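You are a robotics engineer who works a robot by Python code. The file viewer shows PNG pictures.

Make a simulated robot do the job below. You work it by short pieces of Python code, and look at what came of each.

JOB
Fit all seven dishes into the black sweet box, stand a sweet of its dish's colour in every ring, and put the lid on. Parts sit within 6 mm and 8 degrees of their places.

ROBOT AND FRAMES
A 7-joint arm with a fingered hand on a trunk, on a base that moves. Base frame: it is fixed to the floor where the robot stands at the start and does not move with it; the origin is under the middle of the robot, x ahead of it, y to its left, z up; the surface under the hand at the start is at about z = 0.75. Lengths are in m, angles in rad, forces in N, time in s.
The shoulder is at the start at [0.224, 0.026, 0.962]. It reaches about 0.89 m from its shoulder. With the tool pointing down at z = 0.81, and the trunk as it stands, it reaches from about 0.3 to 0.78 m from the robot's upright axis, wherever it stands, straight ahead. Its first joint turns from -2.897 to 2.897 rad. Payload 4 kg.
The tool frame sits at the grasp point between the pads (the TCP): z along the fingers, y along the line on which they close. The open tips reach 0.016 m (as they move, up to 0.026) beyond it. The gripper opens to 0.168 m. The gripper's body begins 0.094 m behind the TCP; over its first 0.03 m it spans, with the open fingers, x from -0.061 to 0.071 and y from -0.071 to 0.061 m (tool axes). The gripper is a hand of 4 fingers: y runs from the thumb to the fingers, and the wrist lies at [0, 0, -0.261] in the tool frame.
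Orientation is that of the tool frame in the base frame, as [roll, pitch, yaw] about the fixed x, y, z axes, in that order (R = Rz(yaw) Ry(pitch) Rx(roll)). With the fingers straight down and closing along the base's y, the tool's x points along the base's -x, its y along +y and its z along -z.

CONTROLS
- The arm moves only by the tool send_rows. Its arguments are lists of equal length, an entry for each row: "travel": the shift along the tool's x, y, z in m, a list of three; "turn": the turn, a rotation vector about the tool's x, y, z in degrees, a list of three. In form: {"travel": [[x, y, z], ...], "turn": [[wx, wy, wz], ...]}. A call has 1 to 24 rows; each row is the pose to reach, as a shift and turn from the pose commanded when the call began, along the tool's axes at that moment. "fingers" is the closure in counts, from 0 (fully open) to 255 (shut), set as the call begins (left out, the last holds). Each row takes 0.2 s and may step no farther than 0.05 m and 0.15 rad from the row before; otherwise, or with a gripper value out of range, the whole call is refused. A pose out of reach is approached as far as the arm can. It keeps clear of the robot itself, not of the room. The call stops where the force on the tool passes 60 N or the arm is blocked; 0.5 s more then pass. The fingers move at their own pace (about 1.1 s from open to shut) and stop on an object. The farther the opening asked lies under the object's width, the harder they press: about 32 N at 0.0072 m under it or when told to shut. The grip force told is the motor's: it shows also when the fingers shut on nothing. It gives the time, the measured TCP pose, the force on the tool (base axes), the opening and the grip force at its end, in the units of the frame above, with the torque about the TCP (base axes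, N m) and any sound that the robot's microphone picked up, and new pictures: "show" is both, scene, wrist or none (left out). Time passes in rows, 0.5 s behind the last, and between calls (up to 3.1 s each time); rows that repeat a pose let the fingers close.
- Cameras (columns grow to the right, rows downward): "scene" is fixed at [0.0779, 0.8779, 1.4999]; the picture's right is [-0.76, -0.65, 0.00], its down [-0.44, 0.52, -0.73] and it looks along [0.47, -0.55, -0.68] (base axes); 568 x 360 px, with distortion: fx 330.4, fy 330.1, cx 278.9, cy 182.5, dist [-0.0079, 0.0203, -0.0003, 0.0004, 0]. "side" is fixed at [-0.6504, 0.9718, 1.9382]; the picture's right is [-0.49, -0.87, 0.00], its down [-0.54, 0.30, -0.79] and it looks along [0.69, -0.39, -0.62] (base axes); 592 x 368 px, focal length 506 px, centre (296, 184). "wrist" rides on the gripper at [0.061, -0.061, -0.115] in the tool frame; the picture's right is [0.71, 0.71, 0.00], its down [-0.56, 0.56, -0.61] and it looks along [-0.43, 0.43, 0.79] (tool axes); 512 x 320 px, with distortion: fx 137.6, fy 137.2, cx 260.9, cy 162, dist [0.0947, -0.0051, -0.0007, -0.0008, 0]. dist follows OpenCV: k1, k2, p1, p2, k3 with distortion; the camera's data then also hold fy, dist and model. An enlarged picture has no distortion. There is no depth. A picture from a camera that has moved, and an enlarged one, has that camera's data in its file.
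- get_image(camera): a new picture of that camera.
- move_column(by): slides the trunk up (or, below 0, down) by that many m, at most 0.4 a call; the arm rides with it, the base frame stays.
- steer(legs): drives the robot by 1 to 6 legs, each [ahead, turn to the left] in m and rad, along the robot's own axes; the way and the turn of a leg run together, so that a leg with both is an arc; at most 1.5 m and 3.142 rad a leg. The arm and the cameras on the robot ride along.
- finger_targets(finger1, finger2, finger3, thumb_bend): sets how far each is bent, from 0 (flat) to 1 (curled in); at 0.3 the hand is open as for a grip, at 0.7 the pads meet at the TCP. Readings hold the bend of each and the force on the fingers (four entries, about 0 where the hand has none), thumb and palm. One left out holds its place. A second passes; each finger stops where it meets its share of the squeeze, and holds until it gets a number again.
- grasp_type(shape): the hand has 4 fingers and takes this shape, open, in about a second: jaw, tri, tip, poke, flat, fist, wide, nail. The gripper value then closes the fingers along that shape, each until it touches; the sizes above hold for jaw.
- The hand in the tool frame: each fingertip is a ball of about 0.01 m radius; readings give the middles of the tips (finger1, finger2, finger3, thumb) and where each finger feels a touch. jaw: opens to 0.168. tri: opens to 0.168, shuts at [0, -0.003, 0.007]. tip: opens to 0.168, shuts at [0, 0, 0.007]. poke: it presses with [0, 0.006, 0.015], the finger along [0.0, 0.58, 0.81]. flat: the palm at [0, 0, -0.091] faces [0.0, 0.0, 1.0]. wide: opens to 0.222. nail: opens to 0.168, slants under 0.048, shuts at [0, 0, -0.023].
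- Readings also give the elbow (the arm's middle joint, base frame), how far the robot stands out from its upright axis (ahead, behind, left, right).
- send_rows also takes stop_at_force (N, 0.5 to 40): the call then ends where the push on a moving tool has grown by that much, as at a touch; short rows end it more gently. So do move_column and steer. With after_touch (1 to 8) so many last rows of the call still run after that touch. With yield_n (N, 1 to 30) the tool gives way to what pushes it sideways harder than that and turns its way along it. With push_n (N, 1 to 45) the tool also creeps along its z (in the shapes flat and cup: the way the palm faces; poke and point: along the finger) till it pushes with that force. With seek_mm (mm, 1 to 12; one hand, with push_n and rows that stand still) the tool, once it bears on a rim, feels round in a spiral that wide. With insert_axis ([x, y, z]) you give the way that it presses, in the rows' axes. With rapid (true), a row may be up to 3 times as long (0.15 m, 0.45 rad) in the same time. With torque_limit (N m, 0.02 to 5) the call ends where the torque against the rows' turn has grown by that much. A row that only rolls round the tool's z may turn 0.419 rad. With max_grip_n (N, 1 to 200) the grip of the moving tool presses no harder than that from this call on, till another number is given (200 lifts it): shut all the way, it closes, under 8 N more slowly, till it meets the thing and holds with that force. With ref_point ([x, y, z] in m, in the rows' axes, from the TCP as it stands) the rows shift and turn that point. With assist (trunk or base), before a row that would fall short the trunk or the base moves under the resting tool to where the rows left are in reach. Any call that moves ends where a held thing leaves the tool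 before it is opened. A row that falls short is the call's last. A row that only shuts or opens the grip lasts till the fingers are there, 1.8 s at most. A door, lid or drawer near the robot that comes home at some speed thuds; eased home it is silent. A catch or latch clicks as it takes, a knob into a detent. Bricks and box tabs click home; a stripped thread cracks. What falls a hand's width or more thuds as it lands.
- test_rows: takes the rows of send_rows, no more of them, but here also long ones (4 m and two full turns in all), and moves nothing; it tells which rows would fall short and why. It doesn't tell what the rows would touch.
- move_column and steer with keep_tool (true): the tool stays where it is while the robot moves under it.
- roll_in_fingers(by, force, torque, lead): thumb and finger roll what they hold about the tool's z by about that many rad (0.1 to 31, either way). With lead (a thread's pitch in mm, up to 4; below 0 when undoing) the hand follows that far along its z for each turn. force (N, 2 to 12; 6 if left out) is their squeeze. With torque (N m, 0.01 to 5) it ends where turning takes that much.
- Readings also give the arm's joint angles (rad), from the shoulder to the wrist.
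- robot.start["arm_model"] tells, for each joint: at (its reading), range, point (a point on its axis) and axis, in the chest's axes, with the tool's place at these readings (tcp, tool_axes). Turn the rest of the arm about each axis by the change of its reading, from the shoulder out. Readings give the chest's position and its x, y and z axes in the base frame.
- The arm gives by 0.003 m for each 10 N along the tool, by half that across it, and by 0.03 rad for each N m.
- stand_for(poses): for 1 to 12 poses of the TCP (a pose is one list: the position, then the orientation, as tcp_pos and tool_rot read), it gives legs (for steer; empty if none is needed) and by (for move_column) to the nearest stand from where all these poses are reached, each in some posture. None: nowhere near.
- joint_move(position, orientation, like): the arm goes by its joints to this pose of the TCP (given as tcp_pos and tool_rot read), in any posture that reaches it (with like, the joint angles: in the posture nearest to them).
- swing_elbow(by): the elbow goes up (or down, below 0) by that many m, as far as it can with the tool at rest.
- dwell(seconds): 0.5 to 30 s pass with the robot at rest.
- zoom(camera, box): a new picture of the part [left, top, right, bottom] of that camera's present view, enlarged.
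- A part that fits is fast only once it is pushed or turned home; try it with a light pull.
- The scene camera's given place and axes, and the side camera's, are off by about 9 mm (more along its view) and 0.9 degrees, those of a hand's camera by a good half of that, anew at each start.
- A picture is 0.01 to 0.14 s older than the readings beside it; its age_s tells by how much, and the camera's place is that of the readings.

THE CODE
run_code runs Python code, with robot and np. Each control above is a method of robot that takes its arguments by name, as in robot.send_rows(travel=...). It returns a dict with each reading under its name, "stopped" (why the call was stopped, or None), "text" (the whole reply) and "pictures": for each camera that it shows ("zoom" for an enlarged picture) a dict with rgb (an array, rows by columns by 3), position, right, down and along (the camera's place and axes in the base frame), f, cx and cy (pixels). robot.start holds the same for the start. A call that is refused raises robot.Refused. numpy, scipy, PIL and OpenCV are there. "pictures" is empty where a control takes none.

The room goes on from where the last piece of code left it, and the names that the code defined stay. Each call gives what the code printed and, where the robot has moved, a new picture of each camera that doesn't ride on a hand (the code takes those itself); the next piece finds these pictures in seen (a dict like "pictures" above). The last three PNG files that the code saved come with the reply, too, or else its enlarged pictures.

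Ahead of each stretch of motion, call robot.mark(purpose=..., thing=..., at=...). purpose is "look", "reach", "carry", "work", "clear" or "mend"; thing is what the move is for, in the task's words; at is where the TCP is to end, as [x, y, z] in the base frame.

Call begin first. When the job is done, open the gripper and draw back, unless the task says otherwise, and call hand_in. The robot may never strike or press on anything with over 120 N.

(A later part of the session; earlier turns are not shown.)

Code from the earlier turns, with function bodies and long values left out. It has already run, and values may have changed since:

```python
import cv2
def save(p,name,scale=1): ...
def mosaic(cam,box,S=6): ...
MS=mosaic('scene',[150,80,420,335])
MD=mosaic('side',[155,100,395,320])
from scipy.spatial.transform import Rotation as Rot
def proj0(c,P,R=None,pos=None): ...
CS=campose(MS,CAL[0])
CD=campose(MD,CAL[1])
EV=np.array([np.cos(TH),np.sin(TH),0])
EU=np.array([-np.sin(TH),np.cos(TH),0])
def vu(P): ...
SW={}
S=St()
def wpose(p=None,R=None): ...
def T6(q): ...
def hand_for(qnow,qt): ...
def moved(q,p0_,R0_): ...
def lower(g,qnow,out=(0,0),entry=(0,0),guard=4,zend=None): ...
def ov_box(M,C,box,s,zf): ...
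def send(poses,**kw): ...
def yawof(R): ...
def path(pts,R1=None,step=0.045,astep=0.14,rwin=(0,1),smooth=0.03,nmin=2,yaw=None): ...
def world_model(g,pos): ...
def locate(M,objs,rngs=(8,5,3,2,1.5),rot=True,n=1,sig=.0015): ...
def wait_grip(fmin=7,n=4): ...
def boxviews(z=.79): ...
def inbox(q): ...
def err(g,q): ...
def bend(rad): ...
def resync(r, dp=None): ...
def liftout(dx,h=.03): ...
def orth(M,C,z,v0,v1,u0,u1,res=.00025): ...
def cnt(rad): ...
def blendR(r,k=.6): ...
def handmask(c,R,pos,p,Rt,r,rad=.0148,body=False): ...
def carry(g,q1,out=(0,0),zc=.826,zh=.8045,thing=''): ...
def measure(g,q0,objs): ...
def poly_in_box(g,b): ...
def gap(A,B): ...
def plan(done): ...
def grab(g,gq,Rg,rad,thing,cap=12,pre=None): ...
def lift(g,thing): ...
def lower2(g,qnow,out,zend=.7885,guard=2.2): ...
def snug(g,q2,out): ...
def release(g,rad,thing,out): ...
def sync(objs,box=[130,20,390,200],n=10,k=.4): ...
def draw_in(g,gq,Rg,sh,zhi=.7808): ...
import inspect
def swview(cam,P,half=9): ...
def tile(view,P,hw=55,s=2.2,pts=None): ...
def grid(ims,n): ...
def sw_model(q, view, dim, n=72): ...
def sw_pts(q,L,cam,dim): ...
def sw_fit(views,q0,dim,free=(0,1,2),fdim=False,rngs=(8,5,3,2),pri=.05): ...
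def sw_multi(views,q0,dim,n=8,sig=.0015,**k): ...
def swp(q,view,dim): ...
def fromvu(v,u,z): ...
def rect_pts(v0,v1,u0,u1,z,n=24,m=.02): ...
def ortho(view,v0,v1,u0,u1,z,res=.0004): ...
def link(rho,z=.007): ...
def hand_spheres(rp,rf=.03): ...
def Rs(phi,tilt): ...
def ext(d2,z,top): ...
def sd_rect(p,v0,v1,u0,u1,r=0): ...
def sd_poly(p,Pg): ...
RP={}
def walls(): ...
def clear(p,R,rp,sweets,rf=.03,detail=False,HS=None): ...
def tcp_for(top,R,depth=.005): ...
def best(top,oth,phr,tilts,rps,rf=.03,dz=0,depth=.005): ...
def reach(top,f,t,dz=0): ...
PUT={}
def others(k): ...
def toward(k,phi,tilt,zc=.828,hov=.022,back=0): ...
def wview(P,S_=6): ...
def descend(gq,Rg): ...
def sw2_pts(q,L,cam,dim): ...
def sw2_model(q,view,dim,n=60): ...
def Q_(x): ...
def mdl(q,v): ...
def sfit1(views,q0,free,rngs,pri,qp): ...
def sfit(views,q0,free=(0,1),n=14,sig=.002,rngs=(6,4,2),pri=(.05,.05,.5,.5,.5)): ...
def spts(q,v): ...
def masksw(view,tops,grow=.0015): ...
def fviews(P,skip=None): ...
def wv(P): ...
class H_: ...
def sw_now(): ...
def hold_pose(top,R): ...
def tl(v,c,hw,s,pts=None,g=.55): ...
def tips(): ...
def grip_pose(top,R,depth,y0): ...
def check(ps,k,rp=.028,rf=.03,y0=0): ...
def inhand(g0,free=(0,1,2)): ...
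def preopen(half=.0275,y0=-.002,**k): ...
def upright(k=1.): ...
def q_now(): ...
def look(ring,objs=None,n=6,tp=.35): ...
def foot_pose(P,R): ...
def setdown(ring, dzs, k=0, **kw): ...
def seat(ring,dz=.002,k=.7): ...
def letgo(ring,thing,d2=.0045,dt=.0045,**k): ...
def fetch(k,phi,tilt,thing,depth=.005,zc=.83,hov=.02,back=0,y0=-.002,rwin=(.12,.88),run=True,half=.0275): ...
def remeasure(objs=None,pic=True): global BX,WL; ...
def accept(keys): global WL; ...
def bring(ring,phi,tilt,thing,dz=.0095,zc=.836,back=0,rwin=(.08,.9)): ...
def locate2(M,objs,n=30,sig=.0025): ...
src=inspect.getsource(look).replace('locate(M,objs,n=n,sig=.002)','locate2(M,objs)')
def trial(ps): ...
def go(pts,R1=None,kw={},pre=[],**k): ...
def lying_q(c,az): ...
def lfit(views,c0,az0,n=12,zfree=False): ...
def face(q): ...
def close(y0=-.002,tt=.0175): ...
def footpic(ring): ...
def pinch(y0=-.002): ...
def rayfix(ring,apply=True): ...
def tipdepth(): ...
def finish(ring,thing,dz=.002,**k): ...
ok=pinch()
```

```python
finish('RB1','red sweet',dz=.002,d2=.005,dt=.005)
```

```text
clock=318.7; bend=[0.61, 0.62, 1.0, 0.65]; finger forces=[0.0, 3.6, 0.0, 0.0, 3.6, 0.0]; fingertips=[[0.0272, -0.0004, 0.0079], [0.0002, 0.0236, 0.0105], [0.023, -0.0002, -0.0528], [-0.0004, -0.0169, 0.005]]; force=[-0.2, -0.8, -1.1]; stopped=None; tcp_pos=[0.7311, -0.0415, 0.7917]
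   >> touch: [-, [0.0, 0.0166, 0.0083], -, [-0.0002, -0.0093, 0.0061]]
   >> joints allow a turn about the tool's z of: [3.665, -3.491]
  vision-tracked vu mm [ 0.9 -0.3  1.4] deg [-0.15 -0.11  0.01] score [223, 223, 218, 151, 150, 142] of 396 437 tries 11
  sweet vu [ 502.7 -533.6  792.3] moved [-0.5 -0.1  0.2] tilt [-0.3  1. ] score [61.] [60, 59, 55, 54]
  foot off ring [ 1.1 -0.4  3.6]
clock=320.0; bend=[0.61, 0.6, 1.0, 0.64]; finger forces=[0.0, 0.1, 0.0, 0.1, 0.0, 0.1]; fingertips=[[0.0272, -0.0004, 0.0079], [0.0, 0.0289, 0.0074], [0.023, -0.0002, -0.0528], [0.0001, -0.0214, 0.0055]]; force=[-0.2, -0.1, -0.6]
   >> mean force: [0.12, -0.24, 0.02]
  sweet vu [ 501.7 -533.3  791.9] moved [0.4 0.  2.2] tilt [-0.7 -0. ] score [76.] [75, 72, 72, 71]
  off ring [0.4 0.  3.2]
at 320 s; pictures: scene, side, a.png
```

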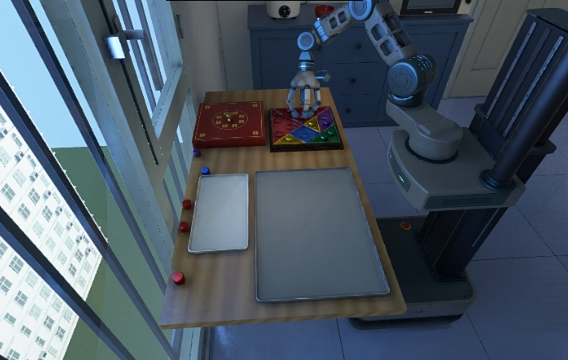

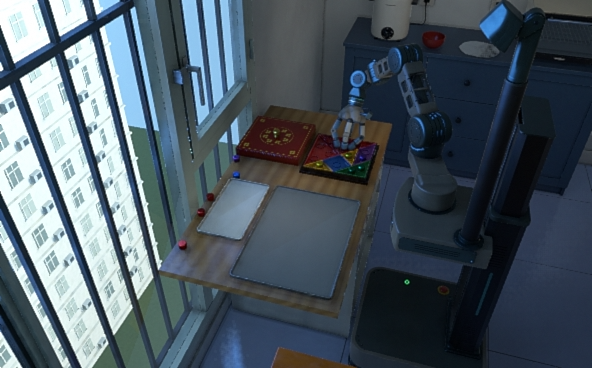

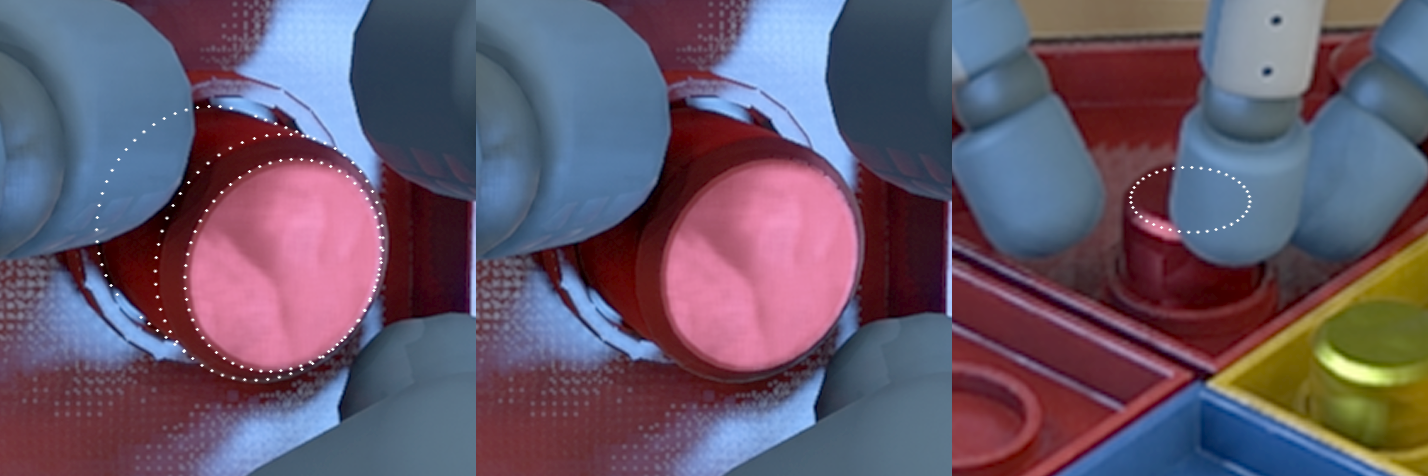

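```python
ok=fetch('r3',22,30,'red sweet',depth=.0056,zc=.835,back=.01)
Mw=mosaic('wrist',[0,0,512,320],S=2.5);WP3=(Mw,*wpose())
save((255*(Mw['rgb']/255.)**.8).astype(np.uint8),'c.png')
```

```text
least clearance 7.4 mm table 1 row 0 of 1
  least clearance 16.8 mm transom 0 row 20 of 21
clock=324.9; bend=[0.61, 0.61, 1.0, 0.63]; finger forces=[0.0, 0.0, 0.0, 0.0, 0.0, 0.1]; fingertips=[[0.0272, -0.0004, 0.0079], [0.0003, 0.028, 0.007], [0.023, -0.0002, -0.0528], [0.0, -0.0219, 0.0054]]; force=[0.5, -0.5, 0.3]; stopped=None
   >> joints allow a turn about the tool's z of: [1.396, -4.538]
  reading-tracked mm [ 2.9 -5.8  3.9] [ 0.48  0.31 -0.19]
clock=325.7; fingertips=[[0.0272, -0.0004, 0.0079], [-0.0011, 0.0239, 0.0069], [0.023, -0.0002, -0.0528], [0.0002, -0.03, 0.0055]]
   >> mean force: [0.11, 0.31, 0.01]
  sweet vu [884.8 142.9 769.1] moved [-0.1  1.2 -5.2] tilt [0. 0.] score [87.] [65, 62, 62, 59]
at 326 s; pictures: scene, side, a.png, b.png, c.png
```

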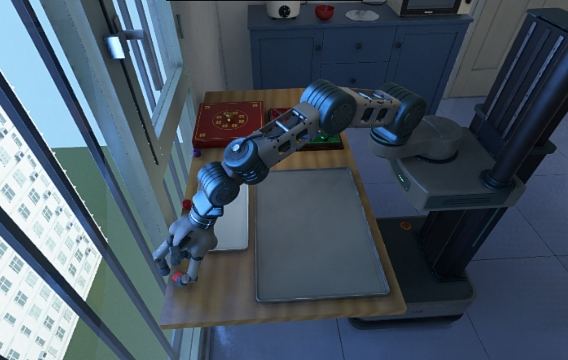

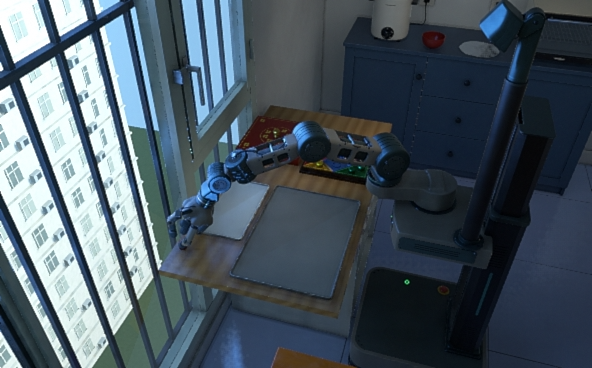

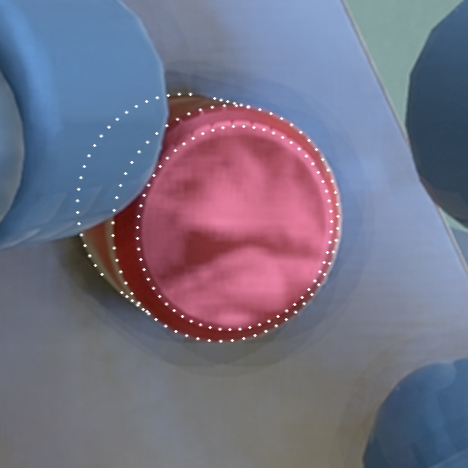

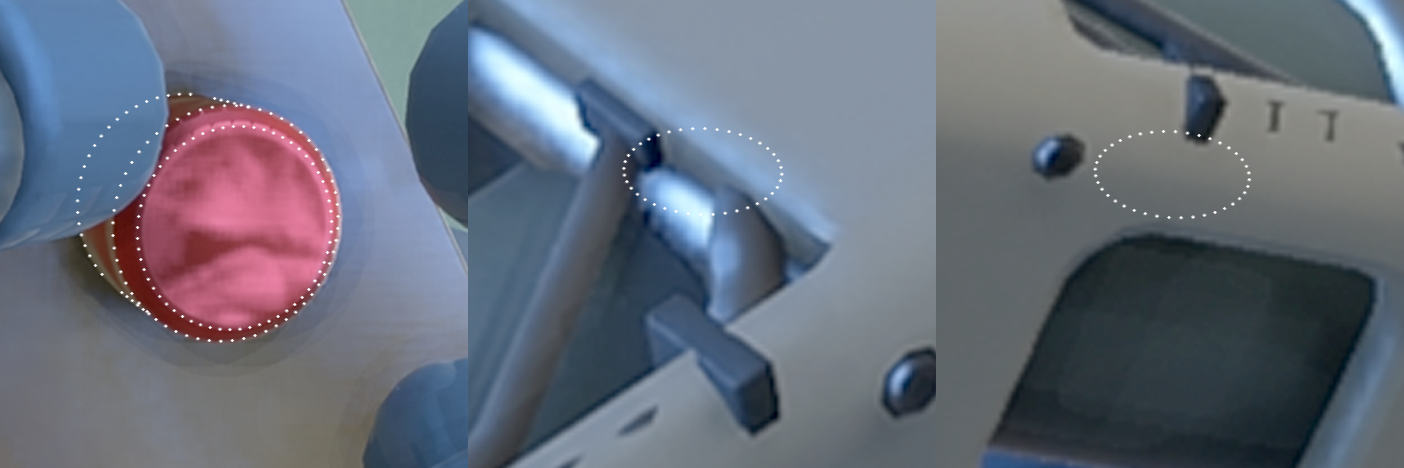

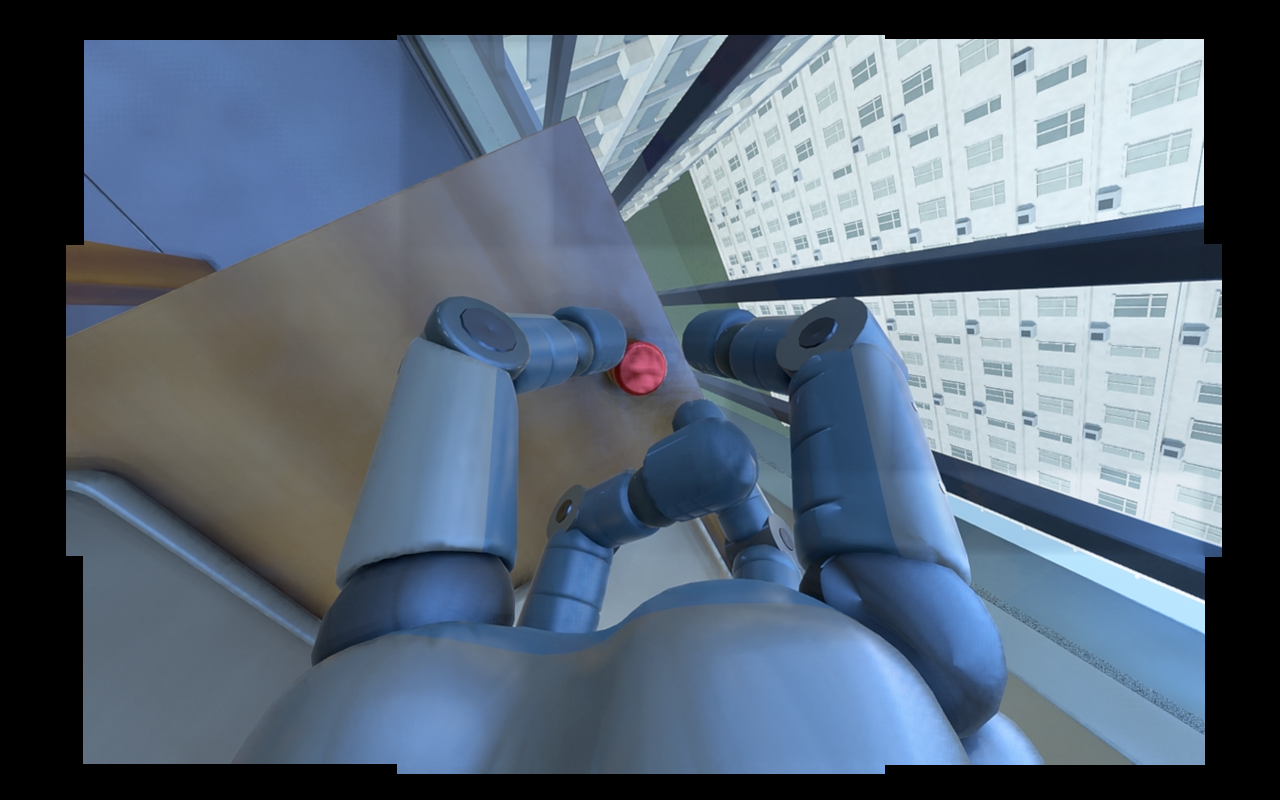

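```python
def planeview(view,u,v0=.88,v1=1.06,z0=.70,z1=1.0,res=.0005):
    zz,vv=np.meshgrid(np.arange(z1,z0,-res),np.arange(v0,v1,res),indexing='ij')
    P=vv[...,None]*np.r_[EV[:2],0]+u*np.r_[EU[:2],0]+zz[...,None]*np.array([0,0,1.]);q=proj0(view[0],P,view[1],view[2]).astype(np.float32)
    im=cv2.remap(view[0]['rgb'],q[...,0],q[...,1],cv2.INTER_CUBIC);im=(255*(im/255.)**.8).astype(np.uint8)
    for v in np.arange(v0,v1,.02):
        x=int(round((v-v0)/res));cv2.line(im,(x,0),(x,10),(255,255,0));cv2.putText(im,'%.2f'%v,(x-12,22),0,.33,(255,255,0));cv2.line(im,(x,300),(x,306),(255,255,0))
    return im
print(vu(WP3[2]),vu(CS[1]),vu(CD[1]))
save(np.hstack([planeview(v,-.04) for v in (WP3,(MS,*CS),(MD,*CD))]),'a.png')
```

```text
[0.8512 0.1905 0.9303] [0.6589 0.5821 1.4991] [0.2076 1.1492 1.9356]
at 326 s; pictures: a.png
```

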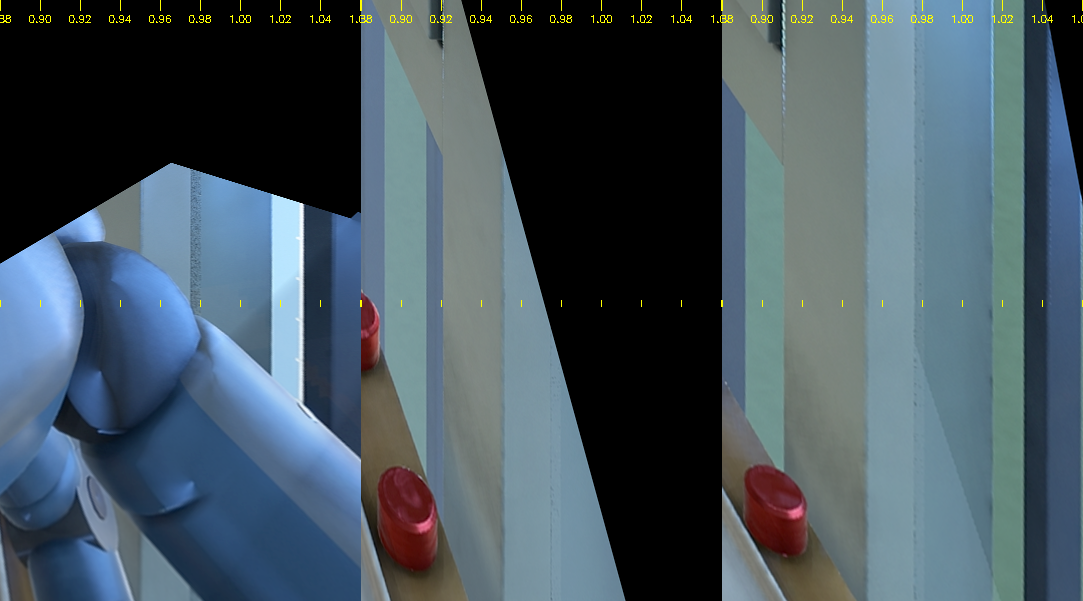

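```python
srcc=inspect.getsource(clear).replace("D['mullion']=np.maximum(.938-","D['mullion']=np.maximum(.949-").replace("D['transom']=np.maximum(.938-q[:,0],.87-z)","D['transom']=np.minimum(np.maximum(.949-q[:,0],.87-z),np.maximum(.932-q[:,0],.96-z))").replace("D['glass']=.96-","D['glass']=.972-");exec(srcc)
S.p[2]+=.001;H_.depth=.0056
ok=pinch();print(ok);tipdepth()
if ok:
    off=bring('RA1',0,30,'red sweet',dz=.014,zc=.843,back=.012);rayfix('RA1',apply=False);tipdepth()
```

```text
clock=327.0; bend=[0.61, 0.63, 1.0, 0.6]; finger forces=[0.1, 0.0, 0.1, 0.1, 0.1, 0.1]; fingertips=[[0.0272, -0.0004, 0.0079], [-0.0011, 0.0239, 0.0069], [0.023, -0.0002, -0.0528], [0.0002, -0.03, 0.0055]]; force=[-0.9, 0.1, 0.5]
   >> joints allow a turn about the tool's z of: [1.396, -4.538]
clock=328.3; bend=[0.61, 0.63, 1.0, 0.67]; finger forces=[0.0, 4.1, 0.0, 0.0, 4.3, 0.0]; fingertips=[[0.0272, -0.0004, 0.0079], [0.0007, 0.0232, 0.0103], [0.023, -0.0002, -0.0528], [0.0003, -0.0169, 0.0069]]; force=[-0.2, -0.1, 2.6]; tcp_pos=[0.5376, 0.7099, 0.7737]
   >> mean force: [-0.15, -0.1, 0.62]
   >> touch: [-, [-0.0013, 0.0166, 0.0102], -, [-0.0004, -0.0102, 0.0066]]
  sweet vu [886.6 137.  774.8] moved [-0.2  0.1  0.5] tilt [-0.1 -0.1] score [60.] [55, 50, 49, 46]
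  in hand [2.9 3.  1.6]
True
  tips below the top, mm [8.7, 5.8]
  least clearance 2.5 mm walls 3 row 0 of 1
  least clearance 12.1 mm walls 1 row 20 of 21
clock=333.0; bend=[0.61, 0.62, 1.0, 0.65]; finger forces=[0.0, 3.7, 0.1, 0.0, 3.5, 0.0]; fingertips=[[0.0272, -0.0004, 0.0079], [-0.0001, 0.0239, 0.01], [0.023, -0.0002, -0.0528], [0.0007, -0.0158, 0.0054]]; force=[0.6, 0.4, 0.0]; stopped=None
   >> touch: [-, [0.0, 0.0162, 0.0106], -, [0.0004, -0.0093, 0.0059]]
   >> joints allow a turn about the tool's z of: [2.094, -4.189]
  reading-tracked mm [-0.5 -2.4 -2. ] [ 0.01 -0.16 -0.08]
  vision-tracked vu mm [ 0.9 -1.8 -0.4] deg [ 0.24 -0.36 -0.11] score [113, 112, 112, 112, 112, 107] of 186 248 tries 44
  sweet vu [ 552.8 -489.6  804.4] moved [-0.2  0.1  2.1] tilt [1.5 0.2] score [37.] [35, 33, 31, 31]
  foot off ring [ 0.6 -2.2 15.7]
  ray scores [(np.float64(-4.0), 18), (np.float64(-3.0), 24), (np.float64(-2.0), 25), (np.float64(-1.0), 20), (np.float64(0.0), 18), (np.float64(1.0), 17), (np.float64(2.0), 15), (np.float64(3.0), 13), (np.float64(4.0), 12), (np.float64(5.0), 12), (np.float64(6.0), 8)]
  best -2.5 26
  foot off ring [ 0.6 -2.2 15.7]
  tips below the top, mm [10.4, 6.9]
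at 333 s; pictures: scene, side, a.png, b.png
```

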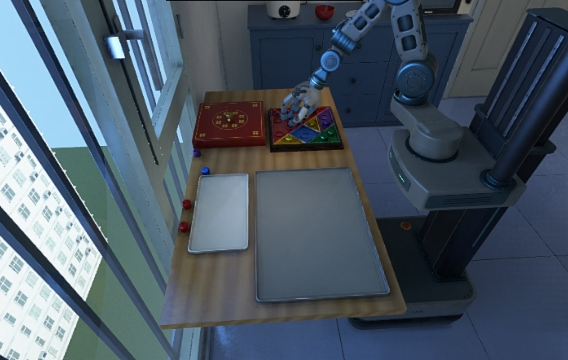

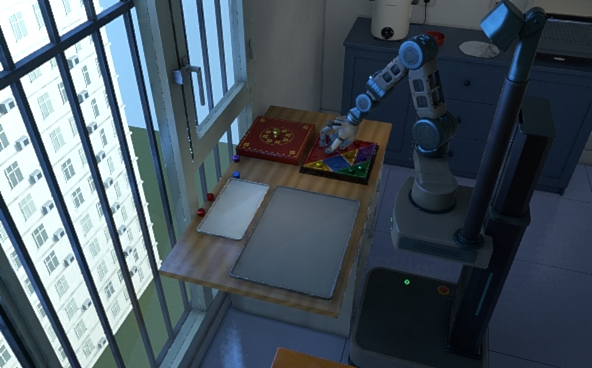

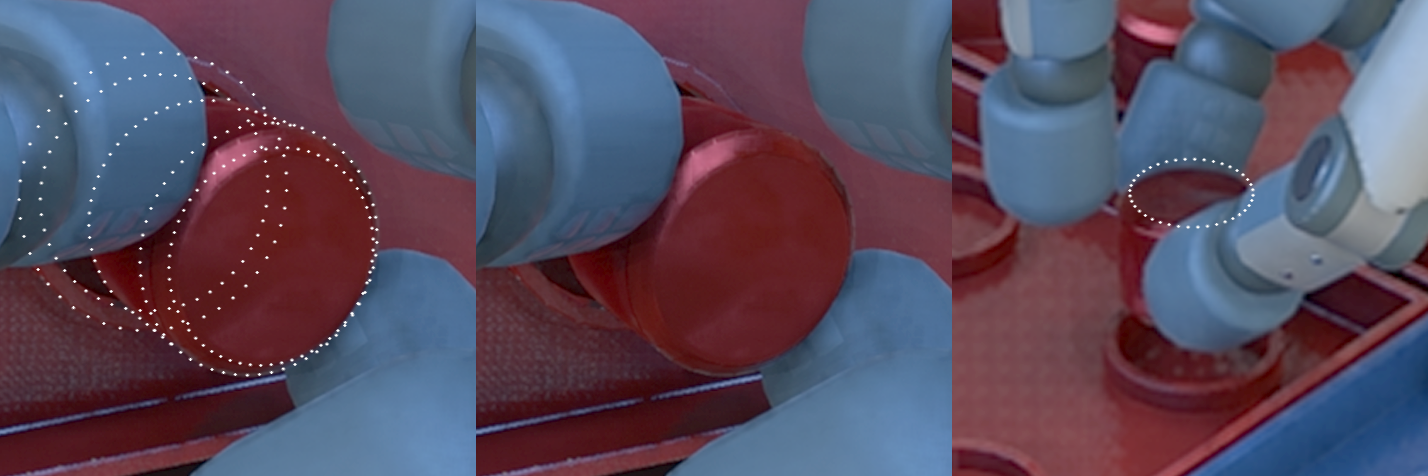

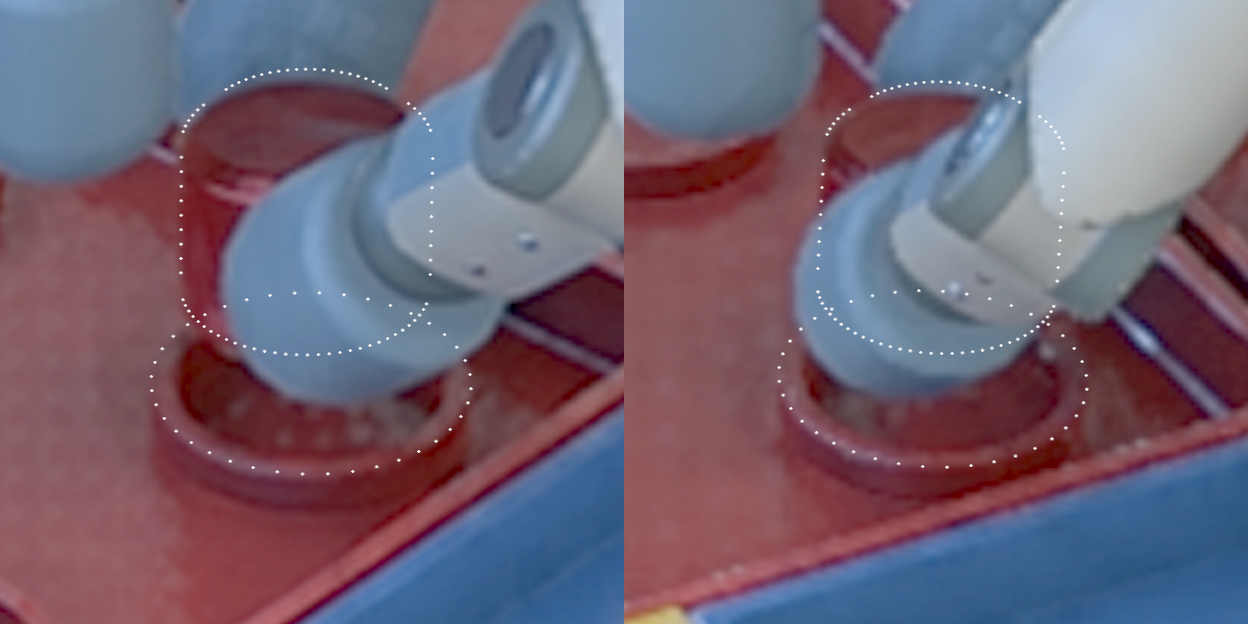

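```python
def boost(v,g=2.2):
    M={k:x for k,x in v[0].items() if k in('rgb','f','cx','cy','position','right','down','along','cam','mask')}
    im=cv2.GaussianBlur(M['rgb'].astype(np.float32),(0,0),.8);lg=np.log(im+6);M['rgb']=((lg-np.log(6))/(np.log(261)-np.log(6))*255).clip(0,255).astype(np.uint8)
    return (M,v[1],v[2])
def refit(ring,t0,tilts=(0,4,8),zp=1.5):
    g0=S.p+S.R@t0;W=boost(wv(g0));out=[];rs=np.random.RandomState(0)
    for ty in tilts:
        n0=Rot.from_rotvec([-np.radians(ty)*.866,0,np.radians(ty)*.5*0]).apply([0,0,0]) 
        tv=np.radians(ty)*np.cross([0,0,1],S.R[:,1]);q0=np.r_[g0,tv[:2]]
        for i in range(10):
            q,sc=sfit1([W],q0+np.r_[rs.randn(2)*.0013,0,0,0],(0,1,2,3,4),(5,3,2),(.05,.05,zp,.25,.25),q0);out.append((sum(sc),q))
    out.sort(key=lambda t:-t[0])
    for sc,q in out[:5]: print('  ',round(sc),(vu(q[:3]-RP[ring])*1000).round(1),np.degrees(vu(q[3:5])).round(1))
    q=out[0][1];H_.t=S.R.T@(q[:3]-S.p);H_.n=S.R.T@Rot.from_rotvec([q[3],q[4],0]).apply([0,0,1]);c=q[:3]-[0,0,.008]
    save(np.hstack([tl(W,c,115,2.7,g=1.1),tl(W,c,115,2.7,pts=spts(q,W),g=1.1)]),'a.png');return q
q=refit('RA1',np.array([.003,.0062,.002]));rayfix('RA1',apply=False)
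```

```text
   52 [ 0.7 -4.2 14.6] [5.2 0.4]
   52 [ 0.7 -4.2 14.5] [5.2 0.4]
   51 [ 0.7 -4.2 14.6] [5.  0.4]
   51 [ 0.7 -4.2 14.5] [5.  0.5]
   50 [ 0.7 -4.1 14.6] [5.  0.5]
  ray scores [(np.float64(-4.0), 18), (np.float64(-3.0), 19), (np.float64(-2.0), 22), (np.float64(-1.0), 23), (np.float64(0.0), 18), (np.float64(1.0), 16), (np.float64(2.0), 15), (np.float64(3.0), 13), (np.float64(4.0), 12), (np.float64(5.0), 11), (np.float64(6.0), 11)]
  best -1.0 23
  foot off ring [ 0.6 -2.3 14.6]
at 333 s; pictures: a.png, b.png
```

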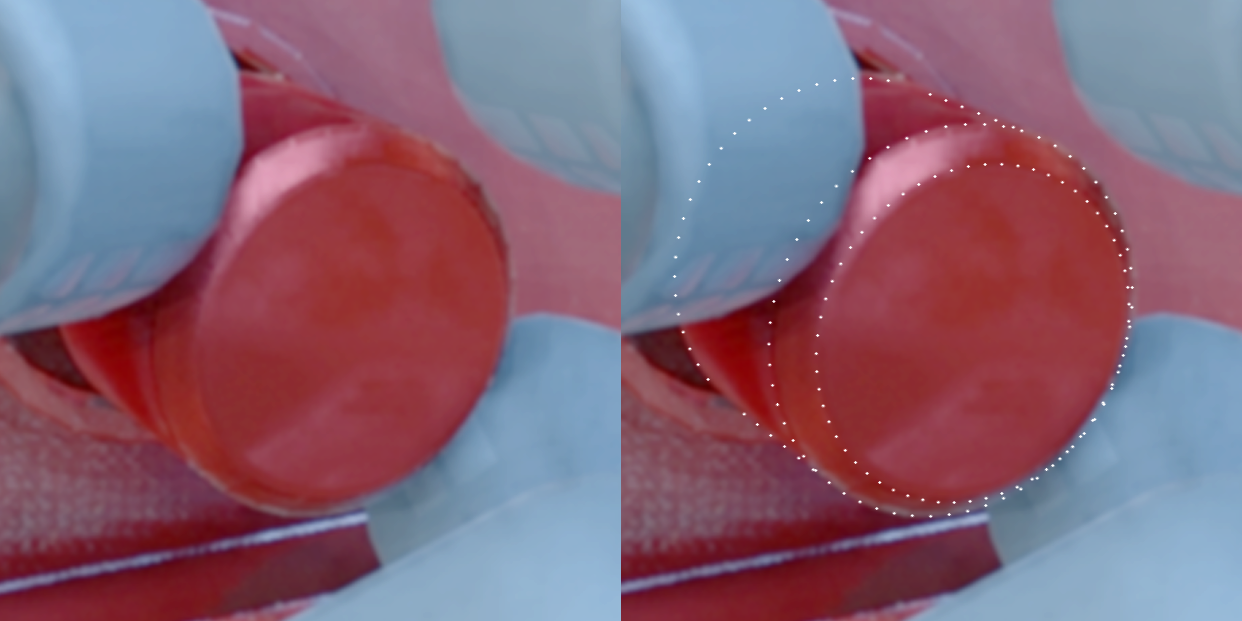

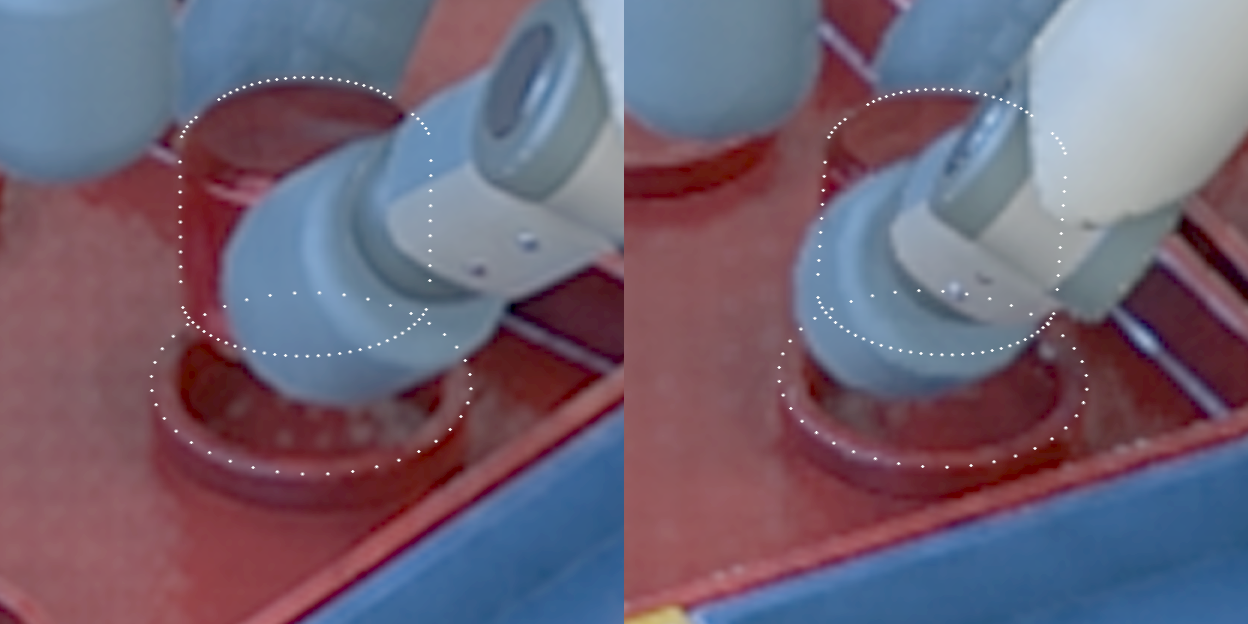

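```python
d=sw_now()-wpose()[1];H_.t=H_.t+S.R.T@(d/d[2]*-.0005)
srcl=inspect.getsource(look) if False else src.replace("W=wv(q0[:3]);q=sfit([W],q0,free=(0,1,2,3,4),n=16,sig=.0015,rngs=(6,4,2),pri=(.05,.05,1.5,tp,tp))","W=wv(q0[:3]);q=sfit([boost(W)],q0,free=(0,1,2,3,4),n=20,sig=.0015,rngs=(5,3,2),pri=(.05,.05,2.5,tp,tp))")
exec(srcl)
r=setdown('RA1',(.012,.0095,.008,.0072),k=.8)
off=look('RA1');rayfix('RA1',apply=False);tipdepth()
```

```text
clock=334.0; bend=[0.61, 0.62, 1.0, 0.65]; finger forces=[0.0, 3.7, 0.0, 0.1, 3.6, 0.0]; fingertips=[[0.0272, -0.0004, 0.0079], [-0.0001, 0.0239, 0.01], [0.023, -0.0002, -0.0528], [0.0007, -0.0158, 0.0054]]; force=[0.6, 0.5, -0.6]; stopped=None; tcp_pos=[0.7266, 0.0335, 0.7938]
   >> touch: [-, [-0.0004, 0.0172, 0.0093], -, [0.0006, -0.0088, 0.0059]]
   >> joints allow a turn about the tool's z of: [1.92, -4.189]
  vision-tracked vu mm [1.2 0.6 0.1] deg [-0.39  0.33 -0.01] score [104, 103, 103, 81, 79, 77] of 177 219 tries 11
  sweet vu [ 553.2 -486.3  796.5] moved [-0.1  0.3  0.4] tilt [0.1 0.2] score [51.] [51, 47, 46, 46]
  foot off ring [1.1 0.6 7.8]
  ray scores [(np.float64(-4.0), 18), (np.float64(-3.0), 19), (np.float64(-2.0), 19), (np.float64(-1.0), 24), (np.float64(0.0), 26), (np.float64(1.0), 20), (np.float64(2.0), 15), (np.float64(3.0), 18), (np.float64(4.0), 16), (np.float64(5.0), 14), (np.float64(6.0), 13)]
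  best 0.0 26
  foot off ring [1.1 0.6 7.8]
  tips below the top, mm [8.1, 6.8]
at 334 s; pictures: scene, side, a.png, b.png
```

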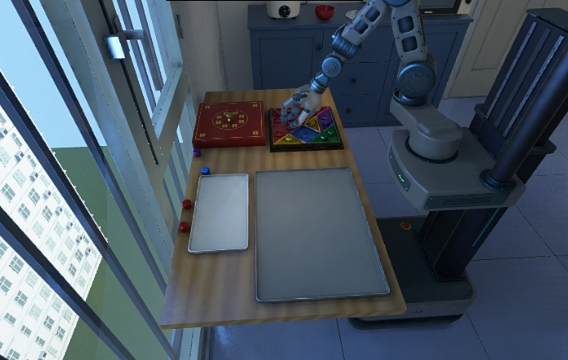

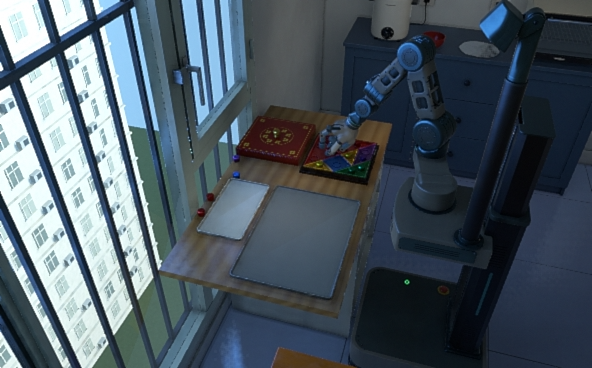

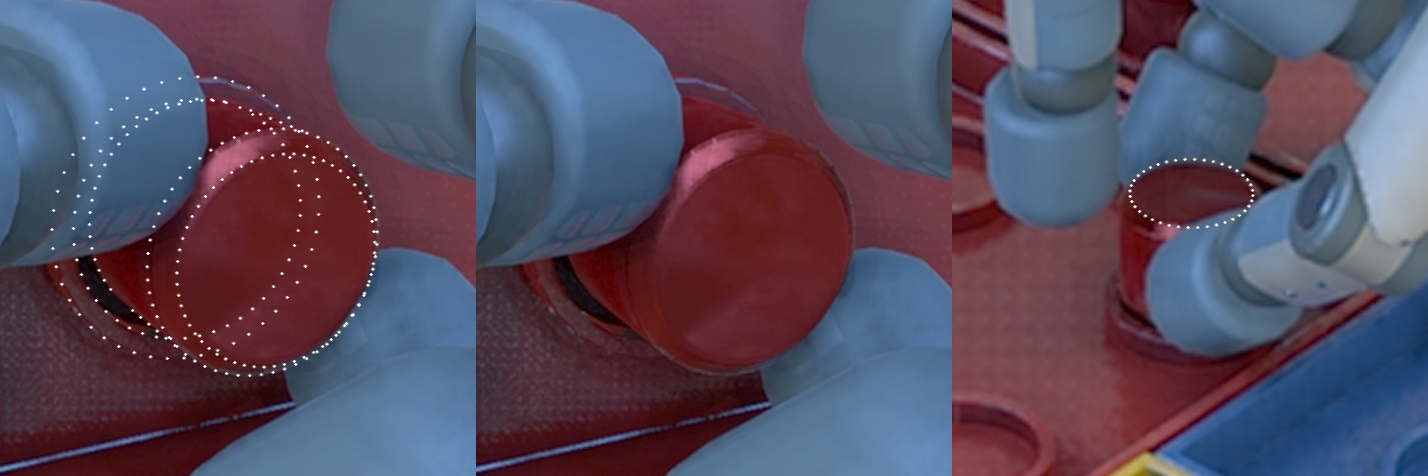

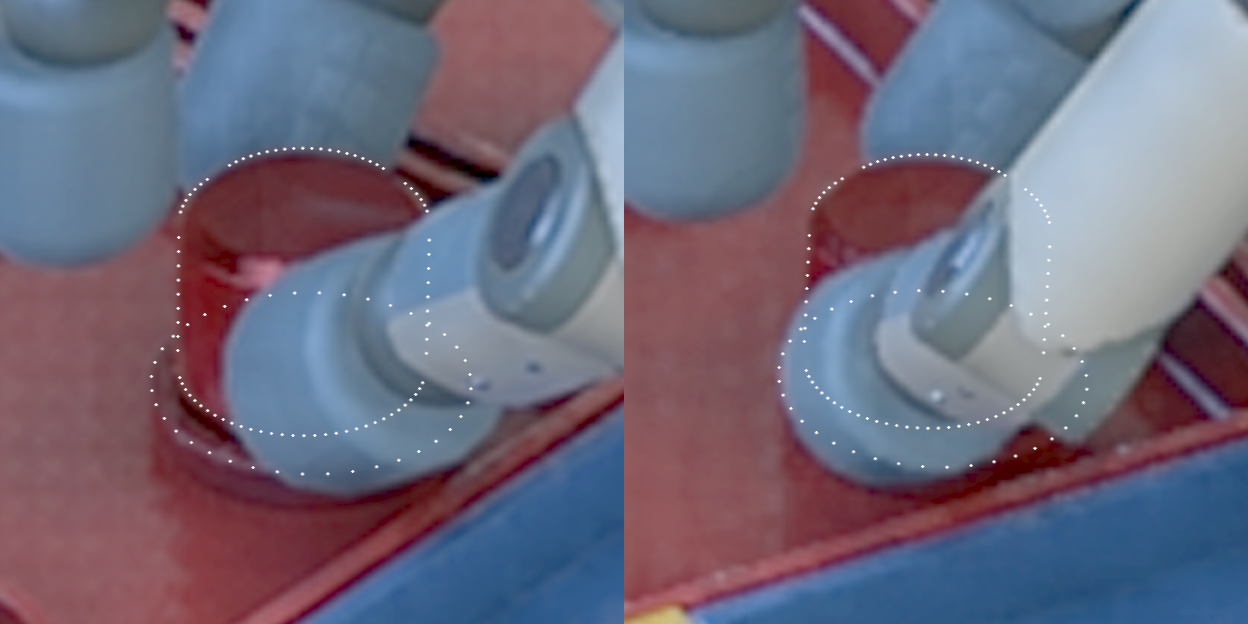

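```python
H_.t=H_.t+S.R.T@fromvu(.0003,-.0004,0)
finish('RA1','red sweet',dz=.0024,d2=.0045,dt=.0045)
```

```text
clock=335.3; bend=[0.61, 0.62, 1.0, 0.65]; finger forces=[0.1, 4.0, 0.0, 0.1, 3.9, 0.0]; fingertips=[[0.0272, -0.0004, 0.0079], [-0.0001, 0.0239, 0.01], [0.023, -0.0002, -0.0528], [0.0007, -0.0158, 0.0054]]; force=[1.8, 1.1, 1.0]; stopped=None; tcp_pos=[0.728, 0.0327, 0.7889]
   >> touch: [-, [-0.0008, 0.0166, 0.01], -, [0.0006, -0.0089, 0.0065]]
   >> joints allow a turn about the tool's z of: [1.92, -4.189]
  vision-tracked vu mm [ 0.5  0.2 -0. ] deg [ 0.05  0.08 -0.02] score [106, 106, 105, 81, 78, 74] of 184 216 tries 11
  sweet vu [ 552.3 -486.6  791.1] moved [-0.4  0.   0.1] tilt [ 0.  -0.4] score [54.] [54, 50, 41, 40]
  foot off ring [0.4 0.2 2.4]
clock=336.5; bend=[0.61, 0.6, 1.0, 0.65]; finger forces=[0.0, 0.0, 0.1, 0.0, 0.1, 0.1]; fingertips=[[0.0272, -0.0004, 0.0079], [0.0003, 0.0287, 0.0094], [0.023, -0.0002, -0.0528], [0.0004, -0.0188, 0.0063]]; force=[0.1, -0.2, 0.1]
   >> mean force: [0.63, -0.01, 0.83]
  sweet vu [ 552.4 -485.1  794.1] moved [0.3 1.7 4.4] tilt [-5.3  1.1] score [44.] [41, 40, 36, 35]
  off ring [0.3 1.7 5.4]
at 336 s; pictures: scene, side, a.png
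```

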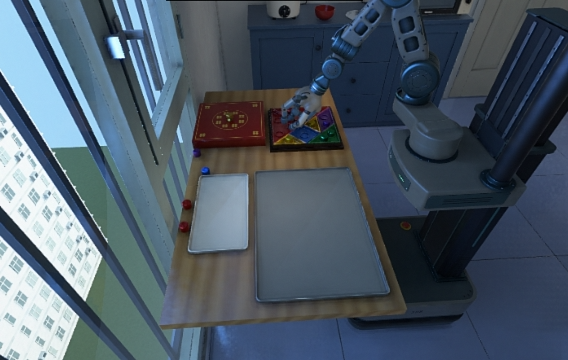

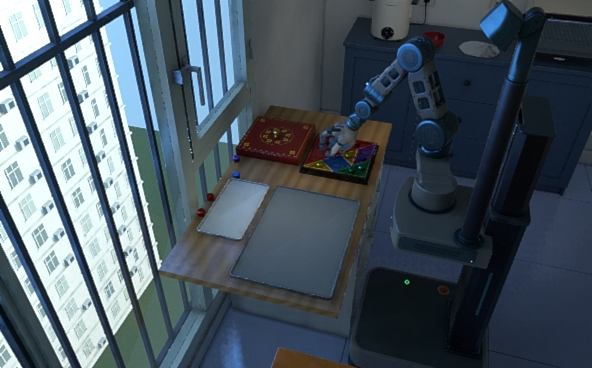

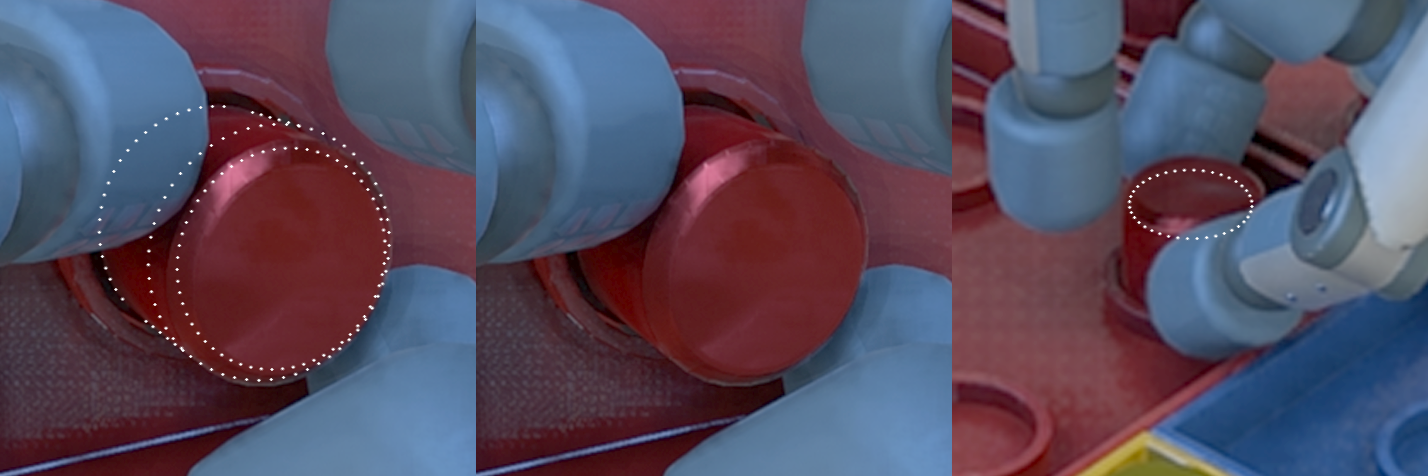

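```python
PUT['RA1']=np.r_[RP['RA1'][:2],.7895]
ok=fetch('r2',0,30,'red sweet',depth=.0054,zc=.835,back=.015)
```

```text
least clearance 7.3 mm stray 1 row 0 of 1
  least clearance 17.4 mm mullion 0 row 15 of 16
clock=340.4; bend=[0.61, 0.61, 1.0, 0.65]; finger forces=[0.0, 0.1, 0.1, 0.0, 0.0, 0.1]; fingertips=[[0.0272, -0.0004, 0.0079], [0.0006, 0.0293, 0.0068], [0.023, -0.0002, -0.0528], [-0.0002, -0.0198, 0.0072]]; force=[-0.4, -0.4, -0.9]; stopped=None
   >> joints allow a turn about the tool's z of: [1.047, -4.712]
  reading-tracked mm [-3.6 -4.2  0.7] [ 0.07 -0.12 -0.2 ]
clock=341.2; fingertips=[[0.0272, -0.0004, 0.0079], [0.0, 0.0248, 0.0073], [0.023, -0.0002, -0.0528], [0.0005, -0.0294, 0.0062]]
   >> mean force: [0.05, -0.09, 0.1]
  sweet vu [899.2 -22.5 777.1] moved [ 3.7 -0.9  2.8] tilt [0. 0.] score [52.] [44, 43, 40, 35]
at 341 s; pictures: scene, side, a.png, b.png
```

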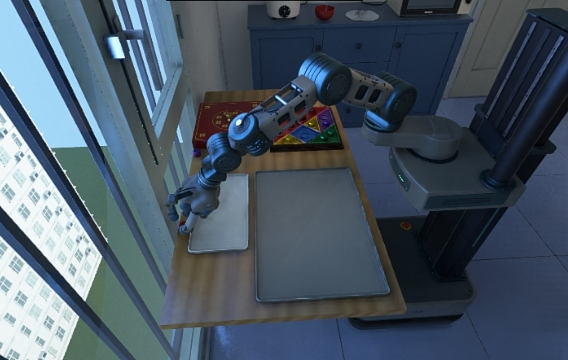

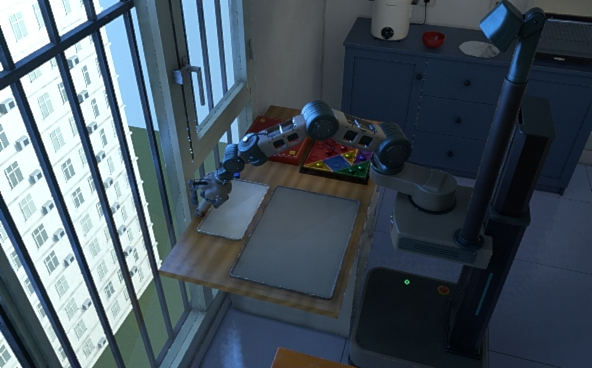

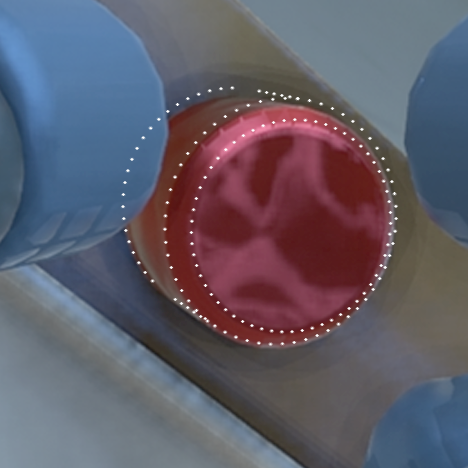

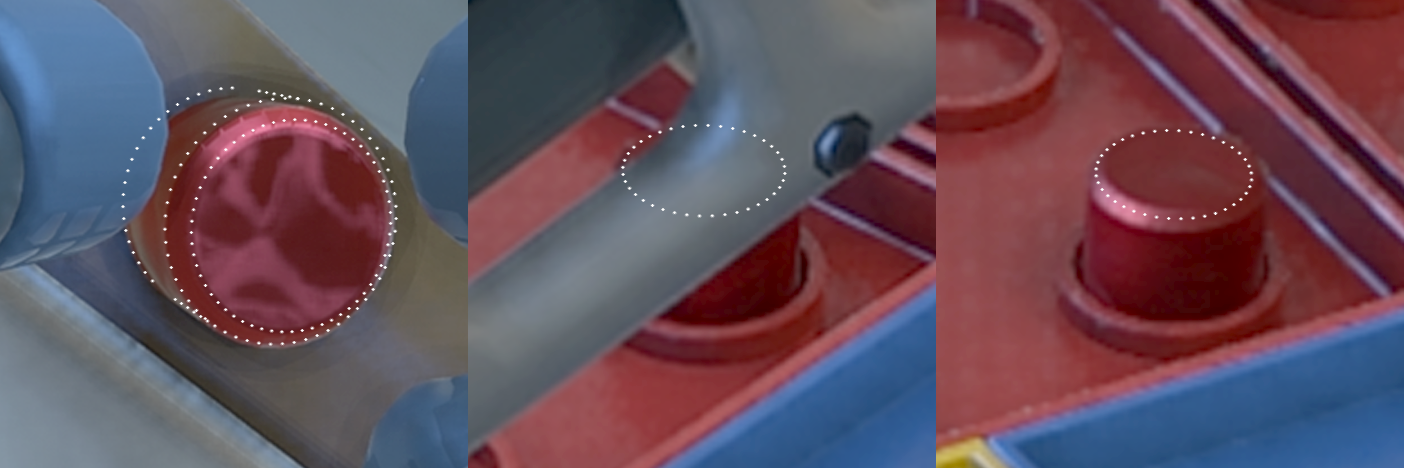

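```python
def resight(n=40):
    k=H_.k;W=wv(SW[k]);rs=np.random.RandomState(1);out=[];q0=np.r_[SW[k],0,0]
    for i in range(n):
        q,sc=sfit1([W],q0+np.r_[rs.randn(2)*.002,rs.randn()*.003,0,0],(0,1,2),(5,3,2),(.05,.05,.3,1,1),q0);out.append((sum(sc),q))
    out.sort(key=lambda t:-t[0])
    for sc,q in out[:4]: print('  ',round(sc),(vu(q[:3]-SW[k])*1000).round(1))
    q=out[0][1];S.p-=(q[:3]-SW[k])*[1,1,.85];save(tl(W,SW[k]-[0,0,.008],130,2.2,pts=spts(q,W),g=.65),'a.png')
    print('  reading-tracked',((np.array(S.r['tcp_pos'])-S.p)*1000).round(1))
resight()
```

```text
82 [-0.3 -1.1 -0.9]
   80 [-0.3 -1.3 -1.1]
   80 [-0.4 -1.1 -1.8]
   80 [-0.3 -1.3 -1.1]
  reading-tracked [ 0.  -3.6  1.9]
at 341 s; pictures: a.png
```

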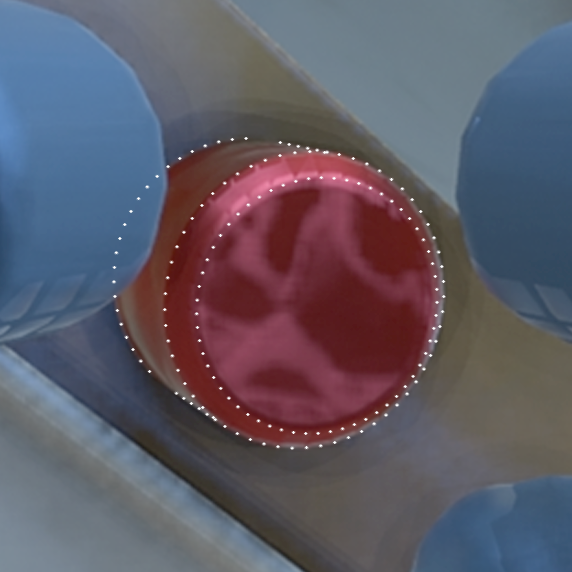

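```python
H_.depth=.0062
ok=pinch();print(ok);tipdepth()
if ok:
    off=bring('RA0',18,30,'red sweet',dz=.0135,zc=.843,back=.015);rayfix('RA0',apply=False);tipdepth()
```

```text
clock=342.5; bend=[0.61, 0.63, 1.0, 0.6]; finger forces=[0.0, 0.0, 0.0, 0.1, 0.0, 0.0]; fingertips=[[0.0272, -0.0004, 0.0079], [0.0, 0.0248, 0.0073], [0.023, -0.0002, -0.0528], [0.0001, -0.031, 0.0058]]; force=[-1.1, -0.4, -0.3]
   >> joints allow a turn about the tool's z of: [1.047, -4.712]
clock=343.8; bend=[0.61, 0.63, 1.0, 0.67]; finger forces=[0.1, 4.7, 0.1, 0.0, 5.7, 0.0]; fingertips=[[0.0272, -0.0004, 0.0079], [-0.0002, 0.0235, 0.0102], [0.023, -0.0002, -0.0528], [0.0001, -0.0179, 0.0072]]; force=[-1.7, -0.2, 3.8]; tcp_pos=[0.656, 0.5996, 0.7772]
   >> mean force: [-0.3, -0.03, 0.84]
   >> touch: [-, [-0.0001, 0.0147, 0.0095], -, [0.0003, -0.0102, 0.0081]]
  sweet vu [896.2 -25.7 772.6] moved [ 0.7  0.7 -1.7] tilt [1.7 0.4] score [65.] [65, 64, 64, 64]
  in hand [2.9 2.1 3.4]
True
  tips below the top, mm [6.8, 5.3]
  least clearance 7.0 mm walls 1 row 0 of 1
  least clearance 13.6 mm walls 1 row 17 of 18
clock=347.8; bend=[0.61, 0.62, 1.0, 0.65]; finger forces=[0.0, 4.2, 0.0, 0.1, 4.1, 0.0]; fingertips=[[0.0272, -0.0004, 0.0079], [-0.0002, 0.0226, 0.011], [0.023, -0.0002, -0.0528], [0.0006, -0.0168, 0.0068]]; force=[0.1, -0.1, -0.3]; stopped=None
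   >> touch: [-, [-0.0001, 0.0159, 0.0099], -, [0.0003, -0.0102, 0.007]]
   >> joints allow a turn about the tool's z of: [2.269, -4.014]
  reading-tracked mm [ 2.2 -1.3 -0.3] [0.02 0.04 0.31]
  vision-tracked vu mm [ 2.2  0.3 -0.7] deg [ 0.39 -0.28 -0.  ] score [60, 58, 58, 57, 56, 55] of 113 157 tries 44
  sweet vu [ 599.7 -533.   804.4] moved [-1.6  1.2  2.8] tilt [-2.3 -4.3] score [41.] [36, 36, 35, 33]
  foot off ring [ 2.2  0.4 15.7]
  ray scores [(np.float64(-4.0), 18), (np.float64(-3.0), 15), (np.float64(-2.0), 20), (np.float64(-1.0), 19), (np.float64(0.0), 11), (np.float64(1.0), 11), (np.float64(2.0), 15), (np.float64(3.0), 10), (np.float64(4.0), 5), (np.float64(5.0), 9), (np.float64(6.0), 14)]
  best -1.5 20
  foot off ring [ 2.2  0.4 15.7]
  tips below the top, mm [12.2, 6.0]
at 348 s; pictures: scene, side, a.png, b.png
```

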